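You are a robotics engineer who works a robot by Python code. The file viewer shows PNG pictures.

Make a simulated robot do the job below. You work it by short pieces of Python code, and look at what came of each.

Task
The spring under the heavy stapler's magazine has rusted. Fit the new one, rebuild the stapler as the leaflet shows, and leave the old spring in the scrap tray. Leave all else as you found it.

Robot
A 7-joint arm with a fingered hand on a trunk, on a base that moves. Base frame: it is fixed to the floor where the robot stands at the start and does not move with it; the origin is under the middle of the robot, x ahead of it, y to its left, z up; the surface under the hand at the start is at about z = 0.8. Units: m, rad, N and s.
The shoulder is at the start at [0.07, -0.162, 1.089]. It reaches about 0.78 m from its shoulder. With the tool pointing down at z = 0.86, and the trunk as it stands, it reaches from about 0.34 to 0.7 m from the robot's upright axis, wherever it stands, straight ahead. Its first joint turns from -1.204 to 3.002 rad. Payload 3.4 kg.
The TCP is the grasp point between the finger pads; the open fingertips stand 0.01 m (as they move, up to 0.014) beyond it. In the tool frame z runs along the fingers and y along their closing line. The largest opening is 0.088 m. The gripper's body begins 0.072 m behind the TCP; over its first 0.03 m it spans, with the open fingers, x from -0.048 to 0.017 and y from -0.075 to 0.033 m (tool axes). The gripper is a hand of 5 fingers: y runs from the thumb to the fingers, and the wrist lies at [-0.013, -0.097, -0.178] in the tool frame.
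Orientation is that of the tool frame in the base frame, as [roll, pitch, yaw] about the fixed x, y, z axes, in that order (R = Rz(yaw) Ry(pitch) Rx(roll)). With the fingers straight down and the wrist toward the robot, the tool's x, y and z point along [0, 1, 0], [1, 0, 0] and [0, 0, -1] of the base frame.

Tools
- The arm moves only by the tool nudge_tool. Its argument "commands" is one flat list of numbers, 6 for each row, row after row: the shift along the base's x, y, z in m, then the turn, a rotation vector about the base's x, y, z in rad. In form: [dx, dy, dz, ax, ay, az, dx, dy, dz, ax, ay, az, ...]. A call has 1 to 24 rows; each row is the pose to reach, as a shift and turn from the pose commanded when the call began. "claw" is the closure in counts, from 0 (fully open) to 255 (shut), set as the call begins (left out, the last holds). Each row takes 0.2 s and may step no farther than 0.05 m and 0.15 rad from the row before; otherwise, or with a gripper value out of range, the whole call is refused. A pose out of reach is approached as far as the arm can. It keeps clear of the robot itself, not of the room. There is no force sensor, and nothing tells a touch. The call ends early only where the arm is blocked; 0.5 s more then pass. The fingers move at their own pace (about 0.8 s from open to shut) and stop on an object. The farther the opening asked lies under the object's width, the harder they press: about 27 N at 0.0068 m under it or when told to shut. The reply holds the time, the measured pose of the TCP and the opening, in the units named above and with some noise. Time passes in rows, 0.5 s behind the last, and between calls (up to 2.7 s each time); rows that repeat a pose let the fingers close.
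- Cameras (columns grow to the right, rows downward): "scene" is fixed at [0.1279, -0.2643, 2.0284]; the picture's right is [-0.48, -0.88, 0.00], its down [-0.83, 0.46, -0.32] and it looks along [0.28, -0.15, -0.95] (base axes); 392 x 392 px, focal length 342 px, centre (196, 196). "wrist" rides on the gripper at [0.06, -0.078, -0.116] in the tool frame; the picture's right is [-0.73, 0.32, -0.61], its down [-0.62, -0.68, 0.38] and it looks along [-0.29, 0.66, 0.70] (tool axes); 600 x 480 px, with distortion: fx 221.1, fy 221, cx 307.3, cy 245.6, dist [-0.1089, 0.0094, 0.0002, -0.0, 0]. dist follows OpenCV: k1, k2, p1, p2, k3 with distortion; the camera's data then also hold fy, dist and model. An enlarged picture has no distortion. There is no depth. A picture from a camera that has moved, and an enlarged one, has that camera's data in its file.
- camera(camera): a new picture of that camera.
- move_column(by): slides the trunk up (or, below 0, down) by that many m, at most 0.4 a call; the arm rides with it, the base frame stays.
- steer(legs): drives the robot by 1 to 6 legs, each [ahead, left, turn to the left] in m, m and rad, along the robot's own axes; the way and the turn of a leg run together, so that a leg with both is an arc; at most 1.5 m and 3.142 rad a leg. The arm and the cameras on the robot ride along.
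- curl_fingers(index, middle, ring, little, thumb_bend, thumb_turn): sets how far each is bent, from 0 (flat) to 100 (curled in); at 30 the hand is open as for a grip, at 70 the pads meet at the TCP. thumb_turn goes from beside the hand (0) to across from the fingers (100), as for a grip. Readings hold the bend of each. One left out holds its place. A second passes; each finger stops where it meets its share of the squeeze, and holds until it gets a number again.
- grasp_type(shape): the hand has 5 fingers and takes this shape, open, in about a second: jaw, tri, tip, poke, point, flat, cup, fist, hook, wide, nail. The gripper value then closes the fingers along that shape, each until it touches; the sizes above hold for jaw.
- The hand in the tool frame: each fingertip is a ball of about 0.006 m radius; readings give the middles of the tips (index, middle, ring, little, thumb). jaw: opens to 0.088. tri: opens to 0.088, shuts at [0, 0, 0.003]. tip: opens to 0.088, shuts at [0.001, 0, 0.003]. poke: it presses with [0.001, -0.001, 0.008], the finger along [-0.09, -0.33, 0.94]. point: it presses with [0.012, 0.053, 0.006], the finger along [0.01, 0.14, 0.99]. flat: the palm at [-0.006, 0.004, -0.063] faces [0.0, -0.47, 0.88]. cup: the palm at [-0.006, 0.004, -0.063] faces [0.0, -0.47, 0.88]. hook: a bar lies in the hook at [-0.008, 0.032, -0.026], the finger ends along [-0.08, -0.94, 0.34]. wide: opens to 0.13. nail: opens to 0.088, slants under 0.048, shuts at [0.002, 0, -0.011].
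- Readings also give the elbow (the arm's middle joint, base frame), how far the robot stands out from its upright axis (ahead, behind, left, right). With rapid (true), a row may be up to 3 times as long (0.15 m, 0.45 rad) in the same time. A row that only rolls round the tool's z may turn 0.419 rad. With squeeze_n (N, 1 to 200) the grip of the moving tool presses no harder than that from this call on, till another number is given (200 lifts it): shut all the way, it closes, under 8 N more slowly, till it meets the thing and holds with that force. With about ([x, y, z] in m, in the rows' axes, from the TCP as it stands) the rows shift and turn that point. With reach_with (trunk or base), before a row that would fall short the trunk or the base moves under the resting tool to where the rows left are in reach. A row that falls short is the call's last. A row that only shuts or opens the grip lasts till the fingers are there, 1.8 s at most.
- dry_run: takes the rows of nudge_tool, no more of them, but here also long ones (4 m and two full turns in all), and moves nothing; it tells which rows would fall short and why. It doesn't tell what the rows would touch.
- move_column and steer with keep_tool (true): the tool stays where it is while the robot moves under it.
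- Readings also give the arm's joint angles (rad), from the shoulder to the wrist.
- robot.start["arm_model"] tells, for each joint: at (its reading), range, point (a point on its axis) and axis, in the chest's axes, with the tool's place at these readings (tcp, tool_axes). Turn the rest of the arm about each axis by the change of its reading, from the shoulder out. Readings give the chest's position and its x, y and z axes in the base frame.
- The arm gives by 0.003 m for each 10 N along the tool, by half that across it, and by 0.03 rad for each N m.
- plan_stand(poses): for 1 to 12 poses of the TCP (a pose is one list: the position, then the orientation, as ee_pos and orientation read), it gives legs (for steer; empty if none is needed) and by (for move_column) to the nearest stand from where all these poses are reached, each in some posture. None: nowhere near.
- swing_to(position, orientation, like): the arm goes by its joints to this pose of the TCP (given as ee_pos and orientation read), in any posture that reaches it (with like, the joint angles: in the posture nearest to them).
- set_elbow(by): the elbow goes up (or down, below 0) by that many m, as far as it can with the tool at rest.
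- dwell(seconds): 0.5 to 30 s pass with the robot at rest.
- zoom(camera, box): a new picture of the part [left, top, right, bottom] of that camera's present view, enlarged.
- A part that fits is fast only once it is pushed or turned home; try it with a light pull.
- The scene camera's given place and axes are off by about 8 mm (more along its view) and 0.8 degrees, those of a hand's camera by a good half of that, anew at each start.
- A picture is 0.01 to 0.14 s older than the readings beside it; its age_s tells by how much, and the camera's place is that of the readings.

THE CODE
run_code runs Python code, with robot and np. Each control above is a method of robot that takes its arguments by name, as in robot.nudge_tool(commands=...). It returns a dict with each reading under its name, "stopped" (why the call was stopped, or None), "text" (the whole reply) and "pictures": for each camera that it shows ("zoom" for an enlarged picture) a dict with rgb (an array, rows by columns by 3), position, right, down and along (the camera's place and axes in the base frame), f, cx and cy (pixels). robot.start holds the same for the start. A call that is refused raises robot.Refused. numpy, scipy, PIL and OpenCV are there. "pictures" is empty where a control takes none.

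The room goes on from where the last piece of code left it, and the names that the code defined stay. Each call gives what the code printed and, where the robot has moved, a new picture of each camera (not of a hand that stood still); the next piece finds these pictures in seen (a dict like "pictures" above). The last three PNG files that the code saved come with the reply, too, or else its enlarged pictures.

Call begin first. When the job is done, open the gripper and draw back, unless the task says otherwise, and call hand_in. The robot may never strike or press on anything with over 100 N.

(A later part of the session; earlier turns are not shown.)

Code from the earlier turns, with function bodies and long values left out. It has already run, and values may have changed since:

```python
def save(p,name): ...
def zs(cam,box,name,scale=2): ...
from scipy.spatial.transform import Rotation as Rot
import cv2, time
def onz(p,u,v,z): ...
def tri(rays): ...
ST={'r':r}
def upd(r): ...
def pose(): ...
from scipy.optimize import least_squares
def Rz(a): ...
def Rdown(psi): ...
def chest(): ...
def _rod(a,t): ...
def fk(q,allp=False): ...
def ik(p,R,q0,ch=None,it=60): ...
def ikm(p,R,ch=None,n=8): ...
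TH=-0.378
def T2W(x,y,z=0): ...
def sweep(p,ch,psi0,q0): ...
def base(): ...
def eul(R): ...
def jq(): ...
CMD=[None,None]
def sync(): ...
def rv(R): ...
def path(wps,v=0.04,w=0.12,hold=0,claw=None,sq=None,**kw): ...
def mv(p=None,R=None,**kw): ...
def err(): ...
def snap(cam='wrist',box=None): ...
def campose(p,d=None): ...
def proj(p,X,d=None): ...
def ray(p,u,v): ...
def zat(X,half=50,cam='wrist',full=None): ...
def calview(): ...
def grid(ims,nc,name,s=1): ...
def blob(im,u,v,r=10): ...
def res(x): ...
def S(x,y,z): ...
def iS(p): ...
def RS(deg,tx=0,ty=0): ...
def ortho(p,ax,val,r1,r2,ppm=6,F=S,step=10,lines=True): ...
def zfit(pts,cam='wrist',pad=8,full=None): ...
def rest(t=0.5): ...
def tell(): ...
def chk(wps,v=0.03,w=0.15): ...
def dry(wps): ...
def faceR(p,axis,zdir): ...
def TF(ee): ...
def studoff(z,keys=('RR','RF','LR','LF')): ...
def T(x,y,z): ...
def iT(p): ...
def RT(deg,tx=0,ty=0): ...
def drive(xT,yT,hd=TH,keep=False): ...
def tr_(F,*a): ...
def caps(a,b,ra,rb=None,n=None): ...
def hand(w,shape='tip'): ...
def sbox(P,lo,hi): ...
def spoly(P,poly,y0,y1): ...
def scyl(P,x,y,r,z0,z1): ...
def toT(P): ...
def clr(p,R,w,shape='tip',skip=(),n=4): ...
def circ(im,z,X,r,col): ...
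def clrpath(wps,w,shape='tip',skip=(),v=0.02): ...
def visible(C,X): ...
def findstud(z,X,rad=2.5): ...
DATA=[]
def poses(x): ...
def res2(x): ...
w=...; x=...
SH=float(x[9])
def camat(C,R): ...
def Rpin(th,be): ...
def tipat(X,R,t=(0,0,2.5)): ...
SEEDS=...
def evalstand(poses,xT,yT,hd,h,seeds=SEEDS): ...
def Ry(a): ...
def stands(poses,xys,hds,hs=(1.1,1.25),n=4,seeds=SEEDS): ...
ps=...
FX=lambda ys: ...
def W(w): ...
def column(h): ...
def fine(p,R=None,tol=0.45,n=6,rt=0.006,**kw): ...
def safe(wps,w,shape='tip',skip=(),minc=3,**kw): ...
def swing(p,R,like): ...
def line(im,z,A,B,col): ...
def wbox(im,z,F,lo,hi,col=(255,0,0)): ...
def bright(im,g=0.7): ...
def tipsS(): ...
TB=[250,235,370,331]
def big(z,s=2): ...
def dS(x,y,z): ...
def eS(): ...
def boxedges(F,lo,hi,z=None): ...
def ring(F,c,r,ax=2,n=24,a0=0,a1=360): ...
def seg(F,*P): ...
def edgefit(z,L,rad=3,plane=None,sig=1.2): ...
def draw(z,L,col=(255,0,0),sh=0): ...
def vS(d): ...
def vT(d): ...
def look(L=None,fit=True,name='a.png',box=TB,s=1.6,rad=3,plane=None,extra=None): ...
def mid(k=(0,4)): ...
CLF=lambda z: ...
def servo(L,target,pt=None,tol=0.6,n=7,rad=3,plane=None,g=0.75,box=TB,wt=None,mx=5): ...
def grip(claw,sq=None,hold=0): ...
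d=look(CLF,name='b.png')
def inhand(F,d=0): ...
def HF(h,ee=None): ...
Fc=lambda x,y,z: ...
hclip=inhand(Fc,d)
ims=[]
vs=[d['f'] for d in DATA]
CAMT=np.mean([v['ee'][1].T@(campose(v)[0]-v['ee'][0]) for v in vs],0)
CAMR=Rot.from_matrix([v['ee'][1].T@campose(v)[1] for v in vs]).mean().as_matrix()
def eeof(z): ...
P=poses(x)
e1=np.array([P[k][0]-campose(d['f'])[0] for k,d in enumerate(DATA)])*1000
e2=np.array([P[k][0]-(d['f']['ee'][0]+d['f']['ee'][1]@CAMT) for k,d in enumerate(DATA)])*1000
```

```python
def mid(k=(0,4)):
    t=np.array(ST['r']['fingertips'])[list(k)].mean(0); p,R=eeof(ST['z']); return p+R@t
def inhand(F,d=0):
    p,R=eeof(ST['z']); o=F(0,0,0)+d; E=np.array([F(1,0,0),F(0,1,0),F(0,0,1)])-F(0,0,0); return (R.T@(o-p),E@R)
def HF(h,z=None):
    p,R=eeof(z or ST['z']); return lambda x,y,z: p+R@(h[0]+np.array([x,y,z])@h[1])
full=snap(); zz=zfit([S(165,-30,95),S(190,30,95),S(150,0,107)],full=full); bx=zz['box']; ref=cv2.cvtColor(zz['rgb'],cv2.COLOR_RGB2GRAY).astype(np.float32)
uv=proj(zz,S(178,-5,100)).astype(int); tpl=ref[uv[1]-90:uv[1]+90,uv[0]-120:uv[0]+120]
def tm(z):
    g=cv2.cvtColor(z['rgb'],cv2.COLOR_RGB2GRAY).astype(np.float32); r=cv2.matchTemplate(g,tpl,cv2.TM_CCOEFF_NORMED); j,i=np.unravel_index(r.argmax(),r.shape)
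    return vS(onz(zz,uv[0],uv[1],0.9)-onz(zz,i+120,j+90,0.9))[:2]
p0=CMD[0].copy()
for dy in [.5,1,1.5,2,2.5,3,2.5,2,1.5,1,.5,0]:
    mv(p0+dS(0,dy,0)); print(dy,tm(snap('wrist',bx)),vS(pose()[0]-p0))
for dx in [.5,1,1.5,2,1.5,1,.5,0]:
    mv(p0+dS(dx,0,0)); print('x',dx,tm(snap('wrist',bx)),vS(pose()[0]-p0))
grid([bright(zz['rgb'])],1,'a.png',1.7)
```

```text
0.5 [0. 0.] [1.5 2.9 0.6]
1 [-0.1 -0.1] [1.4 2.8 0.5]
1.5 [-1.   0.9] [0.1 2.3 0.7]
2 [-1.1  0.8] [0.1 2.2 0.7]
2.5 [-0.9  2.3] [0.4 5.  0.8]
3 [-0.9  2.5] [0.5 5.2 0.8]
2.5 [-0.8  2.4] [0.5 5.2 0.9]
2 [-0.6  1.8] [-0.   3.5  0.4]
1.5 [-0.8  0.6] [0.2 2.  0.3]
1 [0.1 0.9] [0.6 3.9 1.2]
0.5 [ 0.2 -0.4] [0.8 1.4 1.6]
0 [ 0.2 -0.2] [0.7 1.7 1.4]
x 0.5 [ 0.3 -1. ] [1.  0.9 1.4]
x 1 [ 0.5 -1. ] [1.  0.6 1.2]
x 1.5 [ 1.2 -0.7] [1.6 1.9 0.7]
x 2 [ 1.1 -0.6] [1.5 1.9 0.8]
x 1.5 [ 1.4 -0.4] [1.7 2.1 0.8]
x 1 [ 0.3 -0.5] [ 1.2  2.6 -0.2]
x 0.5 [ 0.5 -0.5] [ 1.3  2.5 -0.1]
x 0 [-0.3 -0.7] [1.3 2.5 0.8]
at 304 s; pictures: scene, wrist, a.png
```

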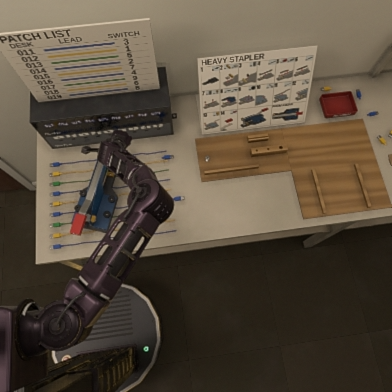

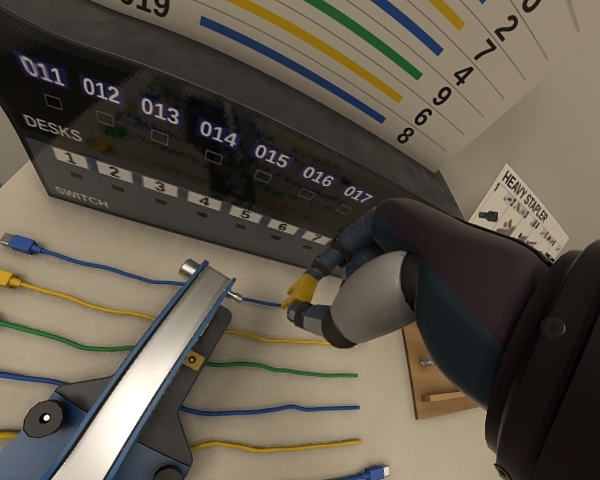

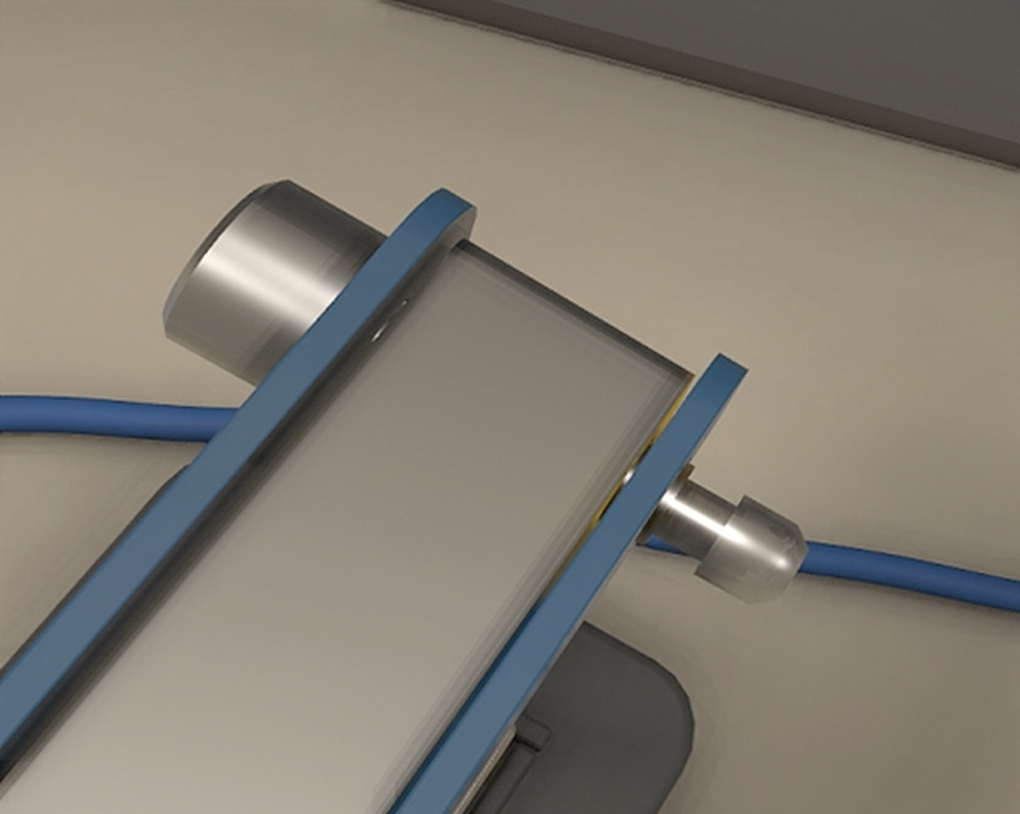

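```python
def moved(F,x):
    o=F(0,0,0);E=np.array([F(1,0,0),F(0,1,0),F(0,0,1)])-o; R=cv2.Rodrigues(np.radians(np.array(x[3:6],float)))[0]; t=np.array(x[:3],float)
    return lambda a,b,c: o+(R@np.array([a,b,c],float)+t)@E
look(name=None,box=[260,255,360,335],s=2); zb=ST['zb']
Fc0=lambda a,b,c:tipat(CMD[0],CMD[1],(0,0,0))
ee=eeof(zb); Fh=lambda a,b,c: ee[0]+ee[1]@(np.array([-0.4,-1.3,2.7])/1000+RS(0,10).T@Rz(SH)@np.array([a,b+1,c])/1000)
picks=[(548,207),(697,296),(431,492),(343,560),(456,298),(357,385),(327,452),(362,475),(284,545),(247,622),(285,645)]
def cpts(p):
    hw,ht,hh,lo,li,lt,ll=p
    return [(hw,ht,hh),(hw,-ht,hh),(-hw,ht,hh),(-hw,ht,-hh),(hw,ht,-hh),(lo,ht,-ll),(li,ht,-ll),(li,ht-lt,-ll),(-li,ht,-ll),(-lo,ht,-ll),(-lo,ht-lt,-ll)]
pr=np.array([10,5,6,8.8,3.2,3,20.])
def rr(x):
    F=moved(Fh,x); return np.r_[(proj(zb,np.array([F(*c) for c in cpts(x[6:])]))-picks).ravel()/3,x[:3]/1.5,x[3:6]/4,(x[6:]-pr)/[.3,.3,.4,1,1,1,3]]
s=least_squares(rr,np.r_[np.zeros(6),pr]); print(s.x.round(2),s.fun[:22].round(1))
def clipL(F,z):
    return boxedges(F,(-10,-5,-6),(10,5,6),z)+boxedges(F,(3.1,2,-20),(9,5,-6),z)+boxedges(F,(-9,2,-20),(-3.1,5,-6),z)
draw(zb,clipL(moved(Fh,s.x),zb)); grid([zb['rgb']],1,'a.png')
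```

```text
[ 2.18  1.11  0.32 -0.8   0.09  0.49  9.54  5.05  6.24  8.83  3.43  2.64 20.68] [ 0.5  0.6 -0.5  0.9  0.5 -0.6 -1.4  0.6  0.1 -2.2  0.1 -0.2 -0.3  0.6 -0.2 -0.2 -0.   0.5  0.7  0.4  0.5 -0.1]
at 304 s; pictures: a.png
```

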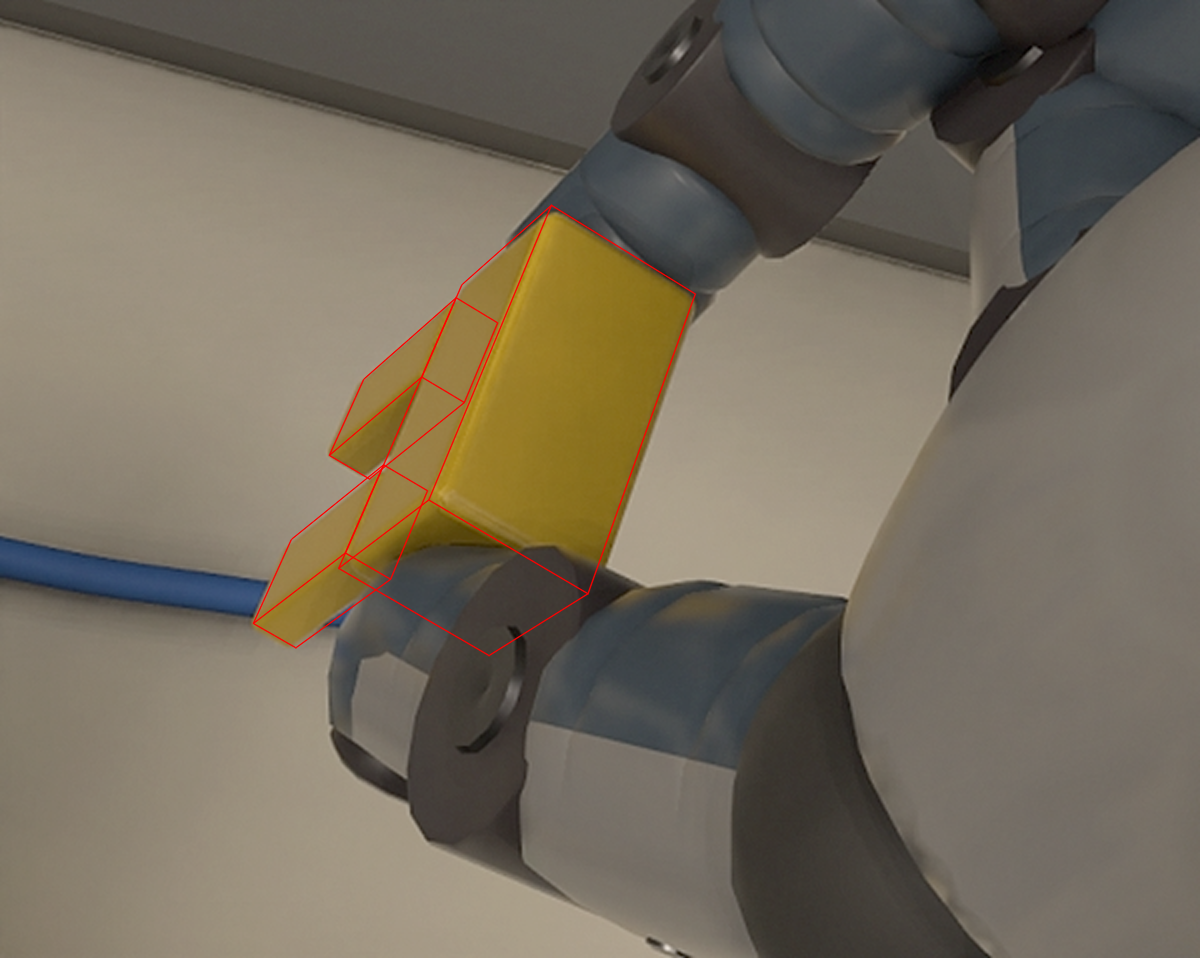

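```python
hclip=inhand(moved(Fh,s.x))
def RB(x,y,z):
    b=base(); return np.array([b[0],b[1],0])+Rz(b[2])@np.array([x,y,z])
def hdT(): return np.degrees(base()[2]-TH)
def drv(xT,yT,hd,h=None):
    if h is not None and h>ST['r']['chest position'][2]+0.01: upd(robot.move_column(by=float(h-ST['r']['chest position'][2]))); 
    drive(xT,yT,TH+np.radians(hd))
    b=Rz(-TH)@np.r_[base()[:2],0]
    if np.hypot(b[0]-xT,b[1]-yT)>0.015: drive(xT,yT,TH+np.radians(hd))
    if h is not None: column(h)
safe([(S(150,-80,220),None),(RB(0.38,-0.25,1.06),RT(-25,0,0))],20)
drv(0.175,-0.15,50,1.25); print(iT(pose()[0]),jq())
def Rfor(h,Rw):
    "hand orientation that gives the held frame the world axes Rw (columns)"
    E=h[1]/np.linalg.norm(h[1],axis=1)[:,None]; return Rot.from_matrix(Rw@E).as_matrix()
def pfor(h,R,X,loc=(0,0,0)): return np.array(X)-R@(h[0]+np.array(loc,float)@h[1])
Rs=Rfor(hclip,Rz(TH-np.pi/2)); ps=pfor(hclip,Rs,T(828,-525,25),(0,3.6,-20.5))
w=[(T(620,-250,260),RT(-40,0,0)),(T(700,-480,200),Rs),(ps+[0,0,0.04],Rs)]; print(chk(w),clrpath(w,20),chk(w+[(ps-[0,0,.015],Rs)]))
```

```text
Traceback (most recent call last):
  File "code48", line 12, in <module>
    safe([(S(150,-80,220),None),(RB(0.38,-0.25,1.06),RT(-25,0,0))],20)
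    ~~~~^^^^^^^^^^^^^^^^^^^^^^^^^^^^^^^^^^^^^^^^^^^^^^^^^^^^^^^^^^^^^^
  File "code38", line 17, in safe
    if c[0]<0.02 or c[1]<0.9 or k[0]<minc: raise Exception('unsafe %s %s'%(c,k))
                                           ^^^^^^^^^^^^^^^^^^^^^^^^^^^^^^^^^^^^^
Exception: unsafe (-0.03, 1.111, array([ 1.85,  1.31, -1.99,  2.51,  0.84, -1.41,  1.73])) (57.0, 'wrist', 'leaflet')
at 304 s; pictures: none, as the robot has not moved
```

```python
safe([(S(150,-80,220),None),(RB(0.40,-0.38,1.04),RT(-25,0,0))],20)
drv(0.175,-0.15,50,1.25); print(iT(pose()[0]),jq())
def Rfor(h,Rw):
    "hand orientation that gives the held frame the world axes Rw (columns)"
    E=h[1]/np.linalg.norm(h[1],axis=1)[:,None]; return Rot.from_matrix(Rw@E).as_matrix()
def pfor(h,R,X,loc=(0,0,0)): return np.array(X)-R@(h[0]+np.array(loc,float)@h[1])
Rs=Rfor(hclip,Rz(TH-np.pi/2)); ps=pfor(hclip,Rs,T(828,-525,25),(0,3.6,-20.5))
w=[(T(720,-380,220),RT(-30,0,0)),(T(740,-500,140),Rs),(ps+[0,0,0.04],Rs)]; print(chk(w),clrpath(w,20),chk(w+[(ps-[0,0,.015],Rs)]))
```

```text
base [ 0.1044 -0.2021  0.506 ] T [ 0.1716 -0.1493]
[720.6337 -80.0956 239.4   ] [ 1.972  1.635 -2.08   2.236  0.89  -1.208  1.175]
(0.192, 1.017, array([ 0.65,  1.62, -1.72,  1.03,  1.38, -0.8 ,  2.31])) (53.9, 'index', 'blocks') (0.192, 0.962, array([ 0.42,  1.44, -1.62,  0.81,  1.49, -0.7 ,  2.27]))
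at 312 s; pictures: scene, wrist
```

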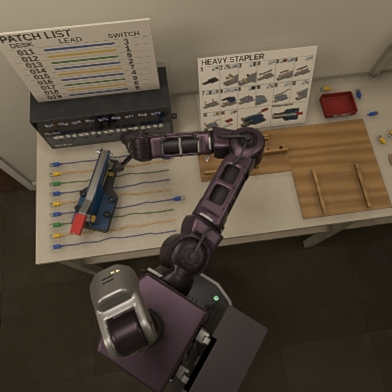

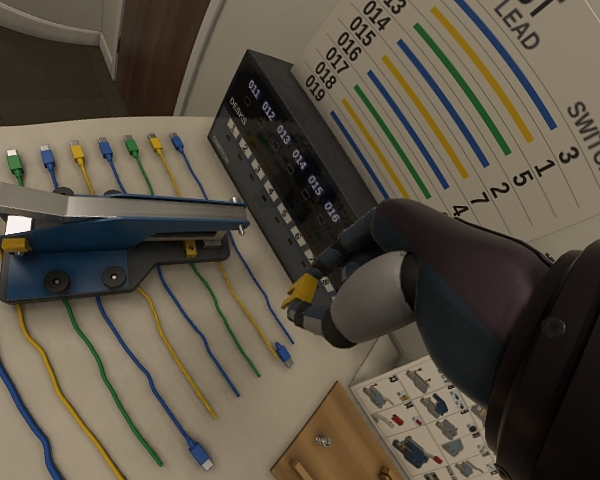

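```python
path(w); mv(ps+[0,0,0.012],v=0.006); tell()
SLOT=lambda z:seg(T,(819,-505,25),(819,-585,25))+seg(T,(825,-505,25),(825,-585,25))+seg(T,(829,-505,25),(829,-585,25))+seg(T,(841,-505,25),(841,-585,25))+seg(T,(819,-505,25),(841,-505,25))+seg(T,(819,-585,25),(841,-585,25))
d=look(SLOT,box=[230,240,370,352],extra=lambda zb:draw(zb,clipL(HF(hclip,zb),zb),(0,255,0)),s=2,rad=4); print(vT(d),iT(HF(hclip)(0,3.6,-20.5)-d))
```

```text
S [ 385.5 -516.3   59.5] err [ 0.8  2.7 -0.4] [-0.25  0.19  0.16] grip 0.0143 q [ 1.213  1.527 -2.409  0.951  1.47  -0.719  2.32 ]
[-1.9  2.3 -1. ] [ 830.5999 -521.8646   37.0726]
at 319 s; pictures: scene, wrist, a.png
```

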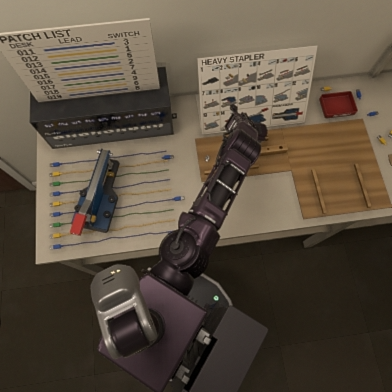

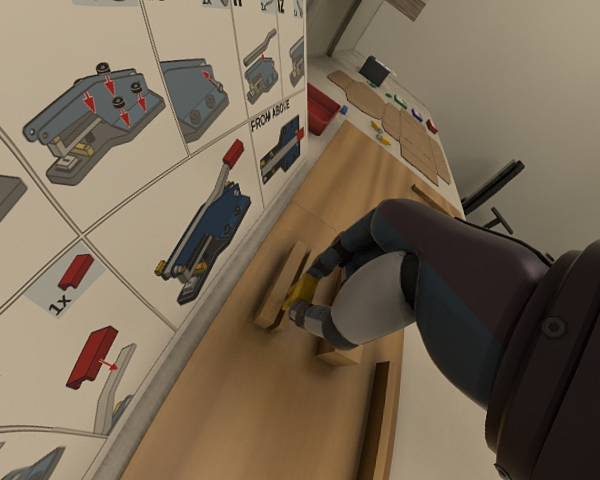

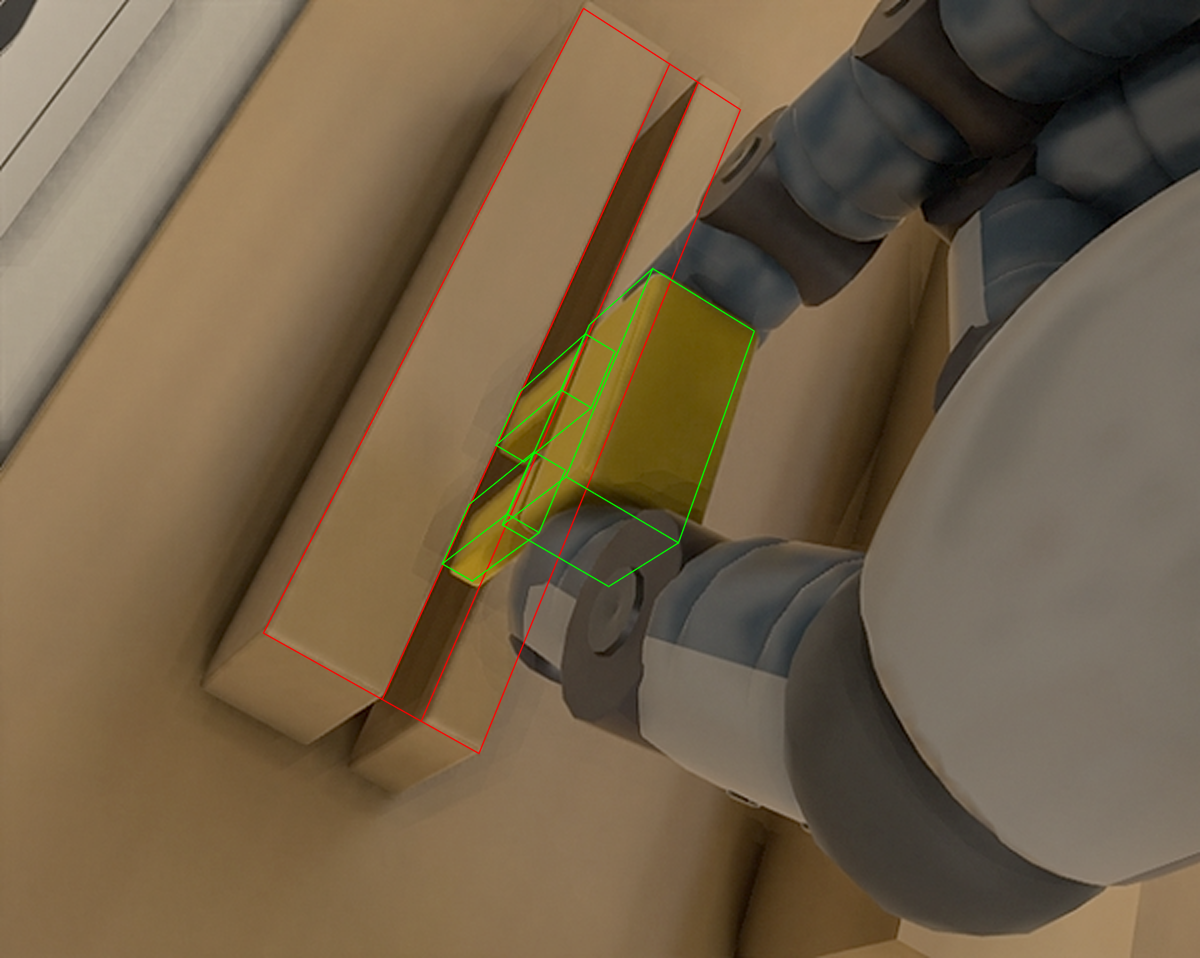

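```python
def frameof(F):
    o=F(0,0,0); return o,np.array([F(1,0,0),F(0,1,0),F(0,0,1)])-o
def I3(a,b,c): return np.array([a,b,c],float)
def samples(L,ds=0.6):
    P=[];Tn=[]
    for A,B in L:
        l=np.linalg.norm(B-A); n=max(1,int(l/ds)); t=(np.arange(n)+.5)/n; P.append(A+(B-A)*t[:,None]); Tn.append(np.tile((B-A)/l,(n,1)))
    return np.vstack(P),np.vstack(Tn)
HANDW=[20,'tip']
def handhide(z,X,pad=1.5):
    p,R=eeof(z); Xt=(X-p)@R*1000; C=CAMT*1000; Hs=np.vstack([v for k,v in hand(*HANDW).items() if k not in('cam','wrist')]); D=Xt-C; Ln=np.linalg.norm(D,axis=1); D=D/Ln[:,None]
    t=D@(Hs[:,:3]-C).T; d2=((Hs[:,:3]-C)**2).sum(1)[None]-t**2
    return ((d2<(Hs[:,3]+pad)[None]**2)&(t<Ln[:,None]-1)).any(1)
def vispts(z,F,M,ds=0.6,hide=None):
    """M: dict(L=lines in local mm, sdf=function)"""
    P,Tn=samples(M['L'],ds); o,E=frameof(F); C=np.linalg.solve(E.T,campose(z)[0]-o); ok=np.ones(len(P),bool)
    if M.get('sdf'):
        D=C-P;D/=np.linalg.norm(D,axis=1)[:,None]
        for t in np.r_[np.arange(0.6,6,0.6),np.arange(6,M.get('far',30),1.2)]: ok&=M['sdf'](P+D*t)>-0.12
    X=o+P@E; ok&=~handhide(z,X); uv=proj(z,X); H,Wd=z['rgb'].shape[:2]; ok&=(uv[:,0]>4)&(uv[:,1]>4)&(uv[:,0]<Wd-5)&(uv[:,1]<H-5)
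    if hide: ok&=~hide(X)
    return P[ok],Tn[ok]
def posefit(z,F,M,st=1.0,sr=2.0,rad=2.0,hide=None,ds=0.6,coarse=True):
    P,Tn=vispts(z,F,M,ds,hide); o,E=frameof(F); x=np.zeros(6); pri=np.r_[np.broadcast_to(st,3),np.broadcast_to(sr,3)].astype(float)
    g=cv2.GaussianBlur(np.sqrt(z['rgb'].astype(np.float32)),(0,0),1.0); gx=cv2.Sobel(g,cv2.CV_32F,1,0);gy=cv2.Sobel(g,cv2.CV_32F,0,1)
    def U(x,P=P): return proj(z,o+(P@cv2.Rodrigues(np.radians(x[3:]))[0].T+x[:3])@E)
    ppm=z['f']/np.linalg.norm(o+P.mean(0)@E-campose(z)[0])/1000
    def G(q,nn):
        q=q.astype(np.float32); X=cv2.remap(gx,q[...,0],q[...,1],cv2.INTER_LINEAR);Y=cv2.remap(gy,q[...,0],q[...,1],cv2.INTER_LINEAR)
        return np.linalg.norm(X*nn[:,None,:1]+Y*nn[:,None,1:],axis=2)
    for it,rr in enumerate([0,0.9,0.7,0.5,0.4,0.35]):
        uv=U(x); t=U(x,P+Tn*0.1)-uv; t/=np.linalg.norm(t,axis=1)[:,None]+1e-9; nn=np.c_[-t[:,1],t[:,0]]
        Ju=np.stack([(U(x+np.eye(6)[k]*0.1)-uv)/0.1 for k in range(6)],2)
        if it==0:
            if coarse:
                Jm=Ju[:,:,:3].mean(0)*pri[:3]; Pi=np.linalg.pinv(Jm,1e-3)*pri[:3,None]; Gd=np.arange(-rad,rad+.01,0.2)*ppm; C=np.array([Pi@[a,b] for a in Gd for b in Gd])
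                v=np.sqrt(G(uv[:,None]+np.einsum('nij,cj->nci',Ju[:,:,:3],C),nn)).mean(0); x[:3]=C[v.argmax()]
            continue
        s=np.arange(-int(rr*ppm+1.5),int(rr*ppm+1.5)+.01,0.5); g_=G(uv[:,None]+nn[:,None]*s[None,:,None],nn); k=(g_*np.exp(-0.5*(s/(rr*ppm+1))**2)).argmax(1); e=s[k]/ppm
        w=np.clip(g_[np.arange(len(k)),k]/1.5,0,1)*((k>0)&(k<len(s)-1))/(1+(e/0.25)**2)*(ds/3)/0.15**2
        J=np.einsum('ni,nik->nk',nn,Ju)/ppm; x=x+np.linalg.solve((J*w[:,None]).T@J+np.diag(1/pri**2),(J*w[:,None]).T@e-x/pri**2)
    return moved(F,x),x
def drawM(zb,F,M,col=(0,255,0),hide=None):
    P,Tn=vispts(zb,F,M,M.get('dd',0.6),hide); o,E=frameof(F)
    if len(P):
        for u,v in proj(zb,o+P@E): cv2.circle(zb['rgb'],(int(u*16),int(v*16)),14,col,-1,cv2.LINE_AA,4)
def boxes(B,extra=[]):
    return dict(L=sum([boxedges(I3,lo,hi) for lo,hi in B],[])+extra,sdf=lambda P:np.min([sbox(P,lo,hi) for lo,hi in B],0))
MCLIP=boxes([((-9.8,-5,-6.1),(9.8,5,6.1)),((3.3,2.2,-20.6),(8.9,5,-6.1)),((-8.9,2.2,-20.6),(-3.3,5,-6.1))])
MSLOT=boxes([((819,-585,3),(825,-505,25)),((829,-585,3),(841,-505,25))]); MSLOT['dd']=1.5
def hideby(z,F,M):
    def f(X):
        o,E=frameof(F); Ei=np.linalg.inv(E); P=(X-o)@Ei; C=(campose(z)[0]-o)@Ei; D=C-P;D/=np.linalg.norm(D,axis=1)[:,None]; h=np.zeros(len(P),bool)
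        for t in np.arange(1,M.get('far2',70),1.5): h|=M['sdf'](P+D*t)<0.8
        return h
    return f
def both(h,M,Fw,Mw,box=TB,s=1.6,name='a.png',st=0.7,sr=2.0,wst=1.0,rad=3,ds=1.2,upd_h=True):
    """fit the held part (h,M) and the fixed thing (Fw,Mw); gives the new h and both frames"""
    z=snap('wrist',box); ST['z']=z; Fh,xh=posefit(z,HF(h,z),M,st,sr,rad=1.5,hide=None); hd=hideby(z,Fh,M)
    c=np.mean([a for l in Mw['L'] for a in l],0); F0=lambda a,b,d:Fw(a+c[0],b+c[1],d+c[2]); M0=dict(Mw); M0['L']=[(a-c,b-c) for a,b in Mw['L']]
    if Mw.get('sdf'): M0['sdf']=lambda P:Mw['sdf'](P+c)
    F1,xw=posefit(z,F0,M0,wst,0.15,rad=rad,hide=hd,ds=ds); Ff=lambda a,b,d:F1(a-c[0],b-c[1],d-c[2])
    zb=big(z,s); drawM(zb,Fh,M); drawM(zb,Ff,Mw,(255,0,0),hd); ST['zb']=zb
    if name: grid([zb['rgb']],1,name)
    ST['fit']=(xh.round(1),xw.round(1)); return inhand(Fh),Fh,Ff
def loc(F,X):
    o,E=frameof(F); return np.linalg.solve(E.T,np.array(X)-o)
def relrot(Fa,Fb):
    Ea=frameof(Fa)[1]*1000;Eb=frameof(Fb)[1]*1000; return np.degrees(rv(Eb@Ea.T)).round(1)
BS=[230,240,370,352]
h2,Fh,Ff=both(hclip,MCLIP,T,MSLOT,box=BS,s=2); print(ST['fit'],loc(Ff,Fh(6,3.6,-20.5)),loc(Ff,Fh(-6,3.6,-20.5)),loc(Ff,Fh(0,3.6,0)))
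```

```text
(array([ 0.2, -0.7,  0.2,  0.2,  1. ,  1.5]), array([-1.8,  1.9, -0.2, -0.1,  0.1,  0.2])) [ 830.0688 -527.2405   36.3995] [ 829.7889 -515.2457   36.6174] [ 829.9235 -521.6155   57.0051]
at 319 s; pictures: a.png
```

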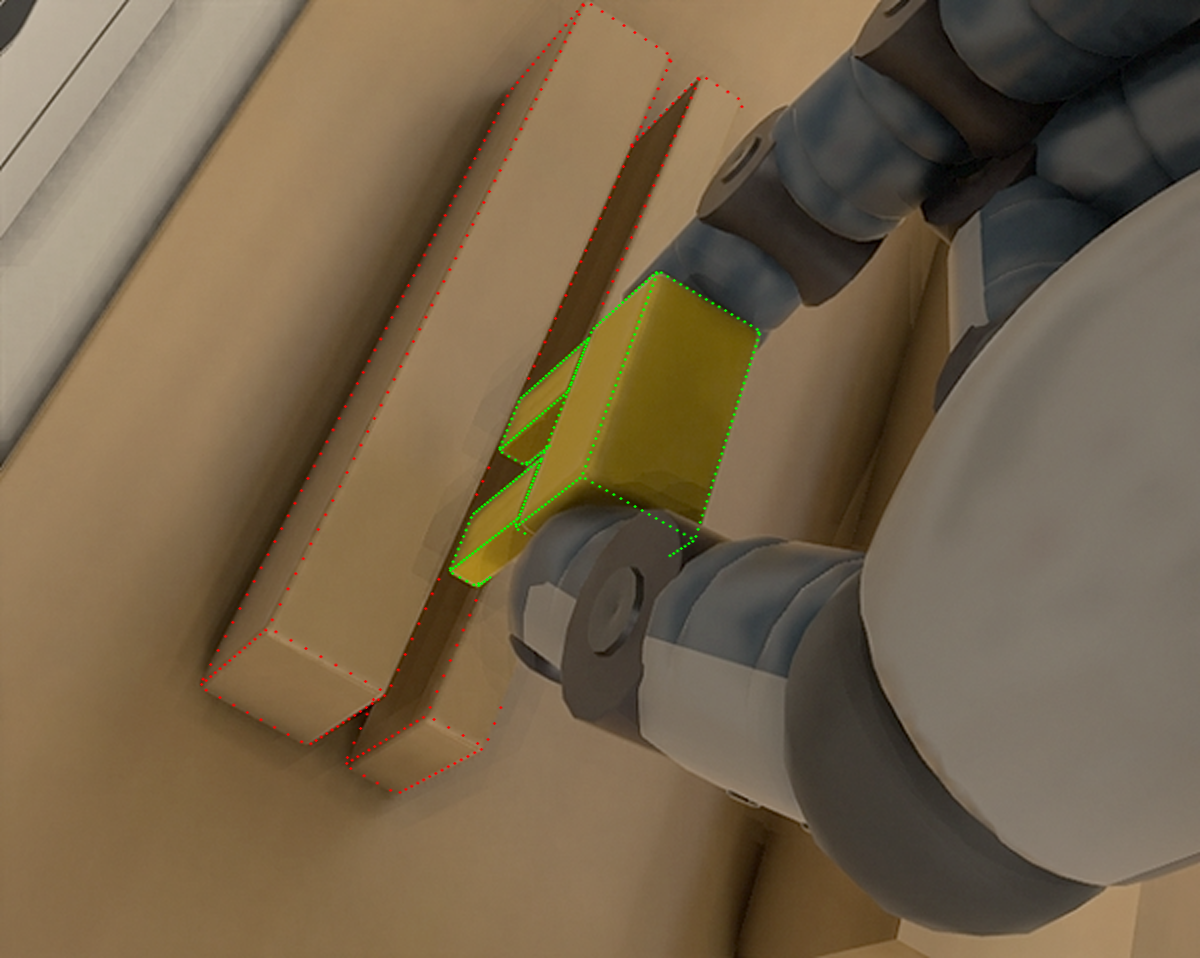

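```python
def align(h,M,Fw,Mw,lp,target,wt,tol=0.4,n=6,g=0.8,mx=12,**kw):
    """bring point lp of the held part to target (local coords of Fw)"""
    for i in range(n):
        h2,Fh,Ff=both(h,M,Fw,Mw,**kw); e=np.array(target)-loc(Ff,Fh(*lp)); print('  al',i,'at',loc(Ff,Fh(*lp)).round(1),'rot',relrot(Fh,Ff) if i==0 else '',ST['fit'] if i==0 else '')
        if np.linalg.norm(e*wt)<tol or i==n-1 or np.linalg.norm(e)>mx: break
        mv(CMD[0]+(e*np.where(np.abs(e)>2,1,g))@frameof(Ff)[1],v=0.001)
    return h2
hclip=h2
hclip=align(hclip,MCLIP,T,MSLOT,(0,3.6,-20.5),(826.9,-525,28),(1,0.1,0.25),box=BS,s=1.5,name='a.png')
```

```text
al 0 at [ 829.9 -521.5   35.8] rot [  2.4   0.6 -88.1] (array([ 0.6, -0.4, -0.8,  1.1,  0.8,  0.6]), array([-1.8,  1.9, -0.2, -0.1,  0.1,  0.2]))
  al 1 at [ 826.8 -525.3   29.9] rot  
  al 2 at [ 826.4 -526.    27. ] rot  
  al 3 at [ 827.  -525.4   28. ] rot
at 322 s; pictures: scene, wrist, a.png
```

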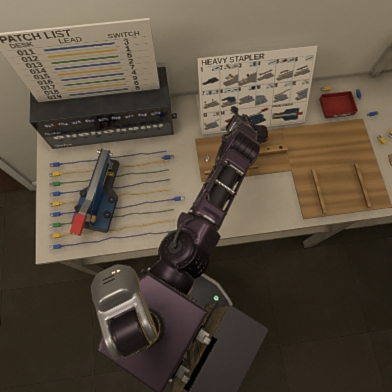

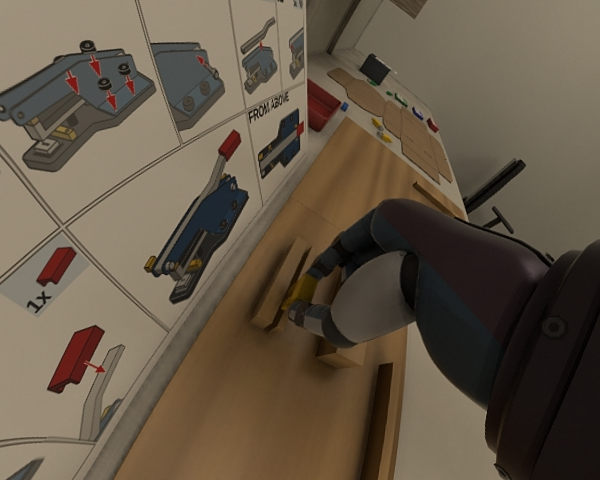

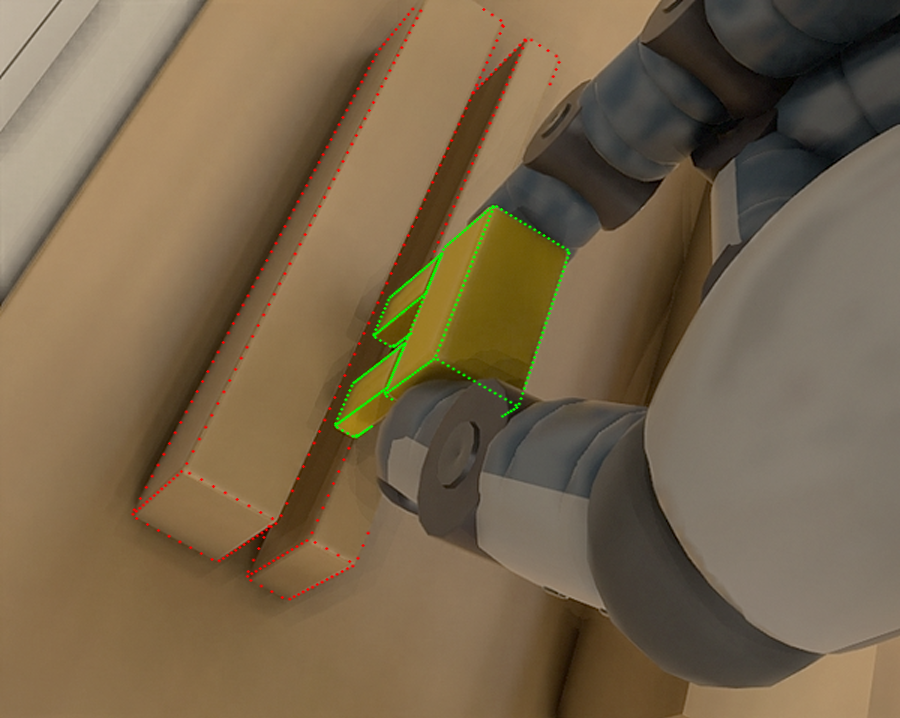

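```python
def turn(rvdeg,about,F=None,**kw):
    d=np.radians(np.array(rvdeg,float)); d=d if F is None else d@frameof(F)[1]*1000; Q=Rot.from_rotvec(d).as_matrix()
    return mv(about+Q@(CMD[0]-about),Q@CMD[1],**kw)
turn((0,0,-1.8),HF(hclip)(0,3.6,-20.5))
align(hclip,MCLIP,T,MSLOT,(0,3.6,-20.5),(826.9,-525,27),(1,0.1,0.25),box=BS,s=1.5,name=None); ims=[]
for k in range(2):
    mv(CMD[0]-[0,0,0.0025],v=0.0007); h2,Fh,Ff=both(hclip,MCLIP,T,MSLOT,box=BS,s=1.5,name=None); print(loc(Ff,Fh(0,3.6,-20.5)).round(1),ST['fit'],vT(err()[0])); ims.append(ST['zb']['rgb'])
grid(ims,2,'a.png')
```

```text
al 0 at [ 827.1 -525.4   27.3] rot [  1.4  -0.  -90.9] (array([ 0.3, -0.2, -0.4,  0.2,  0.1,  0.2]), array([-0.6, -0.3,  0.1, -0.1,  0.1,  0.3]))
[ 826.5 -525.7   24.6] (array([ 0.3, -0.2, -0.5, -0.2, -0.2,  0.3]), array([-1.9, -0.4,  0. ,  0.1,  0.2,  0.2])) [ 0.5  0.7 -1.6]
[ 827.3 -525.3   23.3] (array([ 0.4, -0.5, -0.2,  1.6,  0.5,  0.8]), array([-1.5, -1.1,  0.1,  0.1,  0.1,  0.3])) [1.6 1.6 0.7]
at 325 s; pictures: scene, wrist, a.png
```

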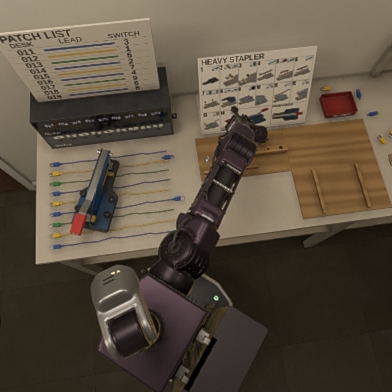

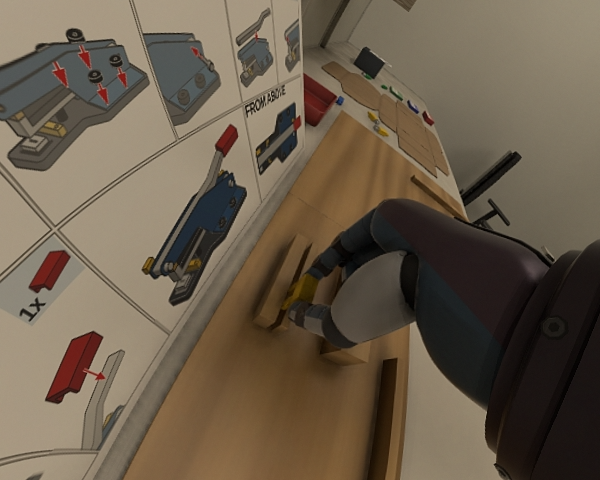

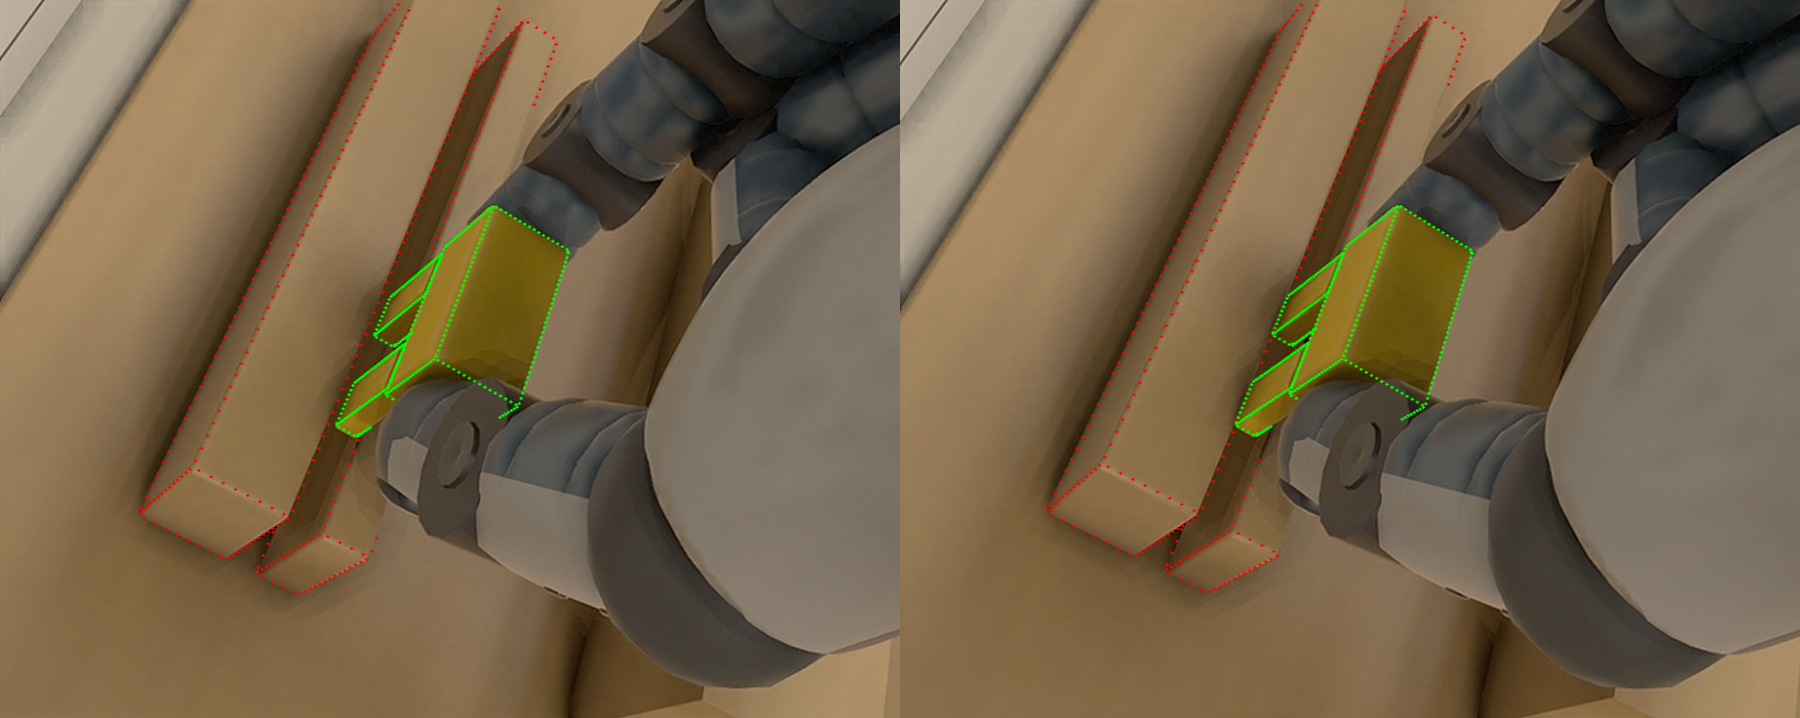

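```python
ims=[]
for k in range(3):
    mv(CMD[0]-[0,0,0.0035],v=0.001); h2,Fh,Ff=both(hclip,MCLIP,T,MSLOT,box=BS,s=1,name=None); print(loc(Ff,Fh(0,3.6,-20.5)).round(1),ST['fit'],vT(err()[0])); ims.append(ST['zb']['rgb'])
    if np.abs(ST['fit'][0][:3]).max()>1.3: break
grid(ims,3,'a.png')
```

```text
[ 826.5 -525.9   23.3] (array([ 1. , -0.7,  0.8,  4.5,  0.8,  1. ]), array([-0.5, -1. , -0.2,  0.1,  0.2,  0.3])) [-0.7  0.9  4.8]
[ 826.7 -525.1   16. ] (array([ 0.6, -0.3, -0.5,  0.4,  0.9,  0.4]), array([-0.8, -0.8, -0.5, -0.1,  0.1,  0.3])) [-0.2  1.2  0.6]
[ 826.9 -524.6   12.7] (array([ 0.5, -0.3, -0.5,  0.6,  0.6,  0.5]), array([-0.9, -0.4, -0.5,  0.1,  0.1,  0.3])) [0.3 0.2 1.6]
at 328 s; pictures: scene, wrist, a.png
```

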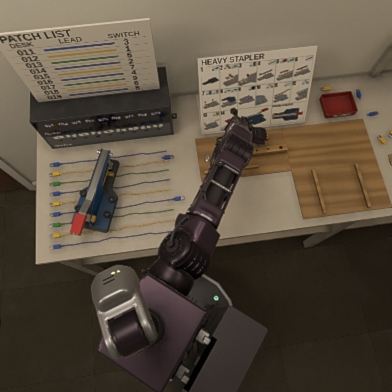

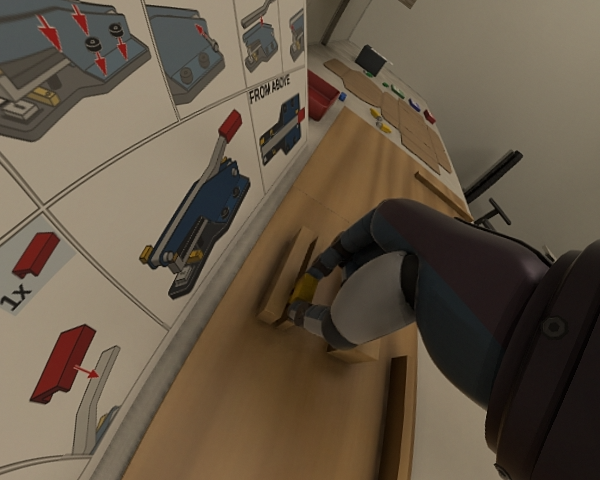

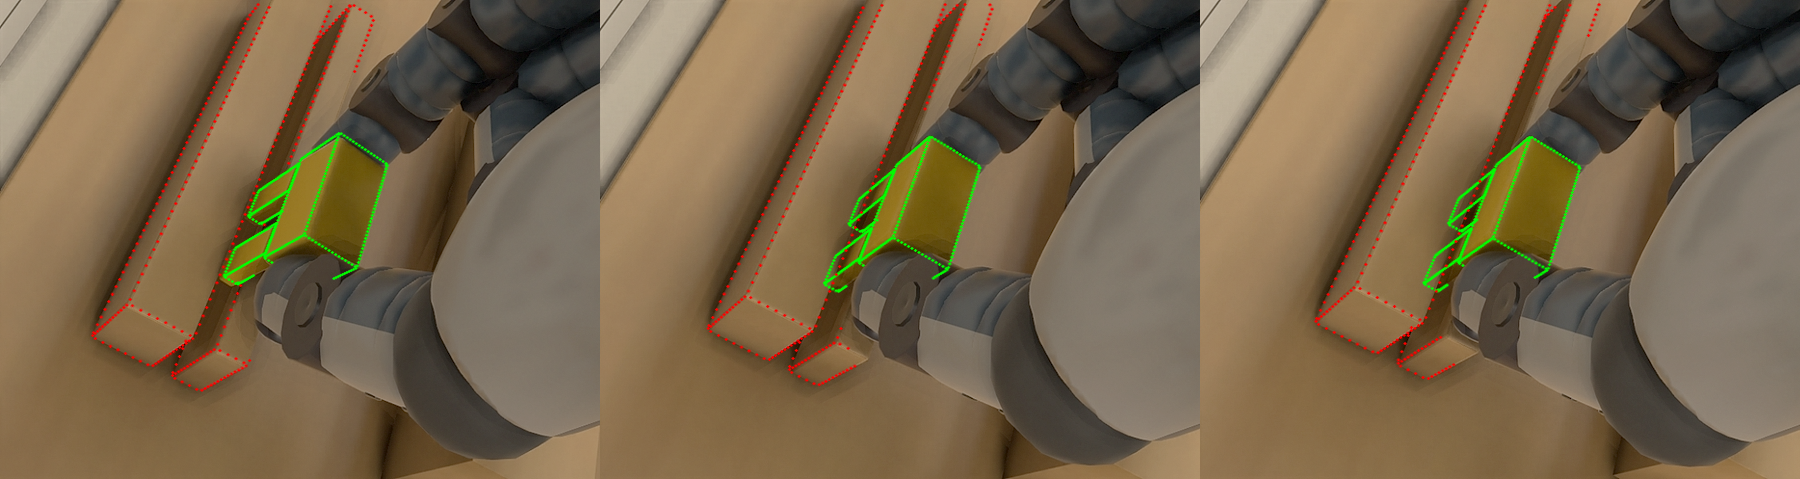

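```python
mv(CMD[0]-[0,0,0.002],v=0.001); print(vT(err()[0])); PARK={'clipF':(CMD[0].copy(),CMD[1].copy(),base(),ST['r']['chest position'],jq())}
grip(W(30),hold=2); mv(CMD[0]+[0,0,0.03],v=0.005)
HANDW[0]=30
z=snap('wrist',BS);ST['z']=z; F0=lambda a,b,c:T(826.9-3.6+b,-525-a,31.1+c)
Fh,xh=posefit(z,F0,MCLIP,1.5,3,rad=3); print(xh); zb=big(z,1.5); drawM(zb,Fh,MCLIP); grid([zb['rgb']],1,'a.png')
```

```text
[0.5 0.  3.5]
grip 0.0322 [55.0, 93.0, 95.0, 96.0, 56.0, 100.0] [[-0.0008, 0.023, 0.0028], [-0.0066, -0.0025, -0.0397], [-0.0003, -0.0224, 0.0035]]
[ 0.3016 -1.1947 -1.2353 -0.6482  1.8426 -2.1211]
at 332 s; pictures: scene, wrist, a.png
```

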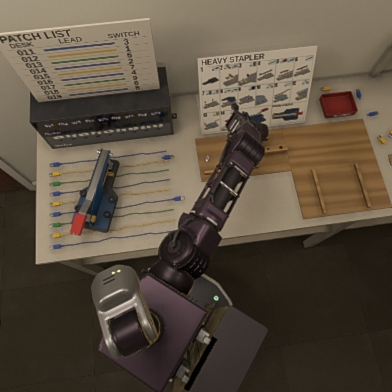

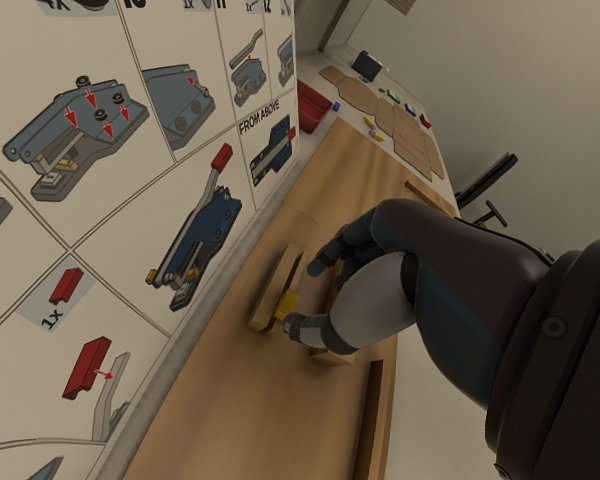

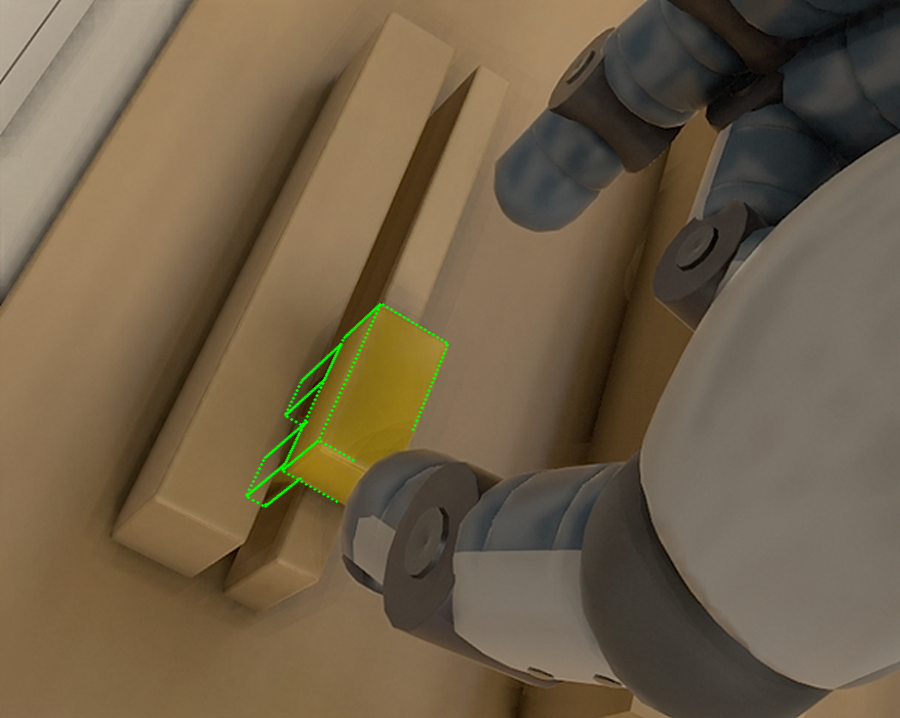

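```python
R27=RS(0,27)
for zz in (65,80,100): print(clr(tipat(S(-61.5,-22.8,zz),R27),R27,30))
Rt=RT(-90,0,-27); print(clr(tipat(T(823,-562,32),Rt),Rt,30))
stands([(tipat(S(-61.5,-22,65),R27),R27),(tipat(S(-61.5,-50,120),R27),R27)],[(0.165,0.25),(0.165,0.4)],[-40,-20,0],hs=(1.25,),n=3,seeds=SEEDS[:1])
stands([(tipat(T(823,-562,32),Rt),Rt),(tipat(T(823,-562,80),Rt),Rt)],[(0.175,-0.15),(0.175,-0.25)],[35,50,65],hs=(1.15,1.25,),n=3,seeds=SEEDS)
safe([(T(760,-500,160),None),(T(700,-380,220),RT(-30,0,0)),(RB(0.40,-0.38,1.04),RT(25,0,0))],30)
drv(0.165,0.3,-20,1.25); print(jq())
```

```text
[(1.6, 'index', 'plateR'), (2.7, 'thumb', 'plateR'), (5.7, 'index', 'mag'), (9.8, 'thumb', 'mag')]
[(1.6, 'index', 'plateR'), (10.4, 'index', 'lever'), (11.0, 'thumb', 'lever'), (11.9, 'thumb', 'plateR')]
[(3.6, 'thumb', 'lever'), (5.6, 'index', 'lever'), (15.1, 'index', 'plateR'), (21.7, 'middle', 'lever')]
[(0.6, 'index', 'blocks'), (1.9, 'thumb', 'blocks'), (11.5, 'ring', 'blocks'), (13.5, 'little', 'blocks')]
    (0.62, 0.165, 0.4, -20, 1.25, [0.84, 1.0, -1.42, 1.79, 0.6, -0.5, 1.35])
    (0.58, 0.165, 0.4, -40, 1.25, [0.98, 0.55, -1.5, 1.55, 0.86, -0.57, 0.99])
    (0.48, 0.165, 0.4, 0, 1.25, [0.54, 1.42, -1.34, 1.93, 0.01, -0.37, 2.09])
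    (0.53, 0.175, -0.15, 50, 1.15, [1.01, 1.83, -2.02, 1.24, -2.19, 0.66, -0.44])
    (0.53, 0.175, -0.25, 50, 1.25, [0.79, 1.51, -1.96, 1.24, -2.33, 0.77, 0.0])
    (0.48, 0.175, -0.25, 65, 1.25, [0.35, 1.55, -2.05, 1.16, -2.26, 0.4, 0.4])
base [ 0.2647  0.2114 -0.724 ] T [0.168  0.2942]
[ 0.873  1.648 -1.012  2.251  0.909 -1.164  1.241]
at 343 s; pictures: scene, wrist
```

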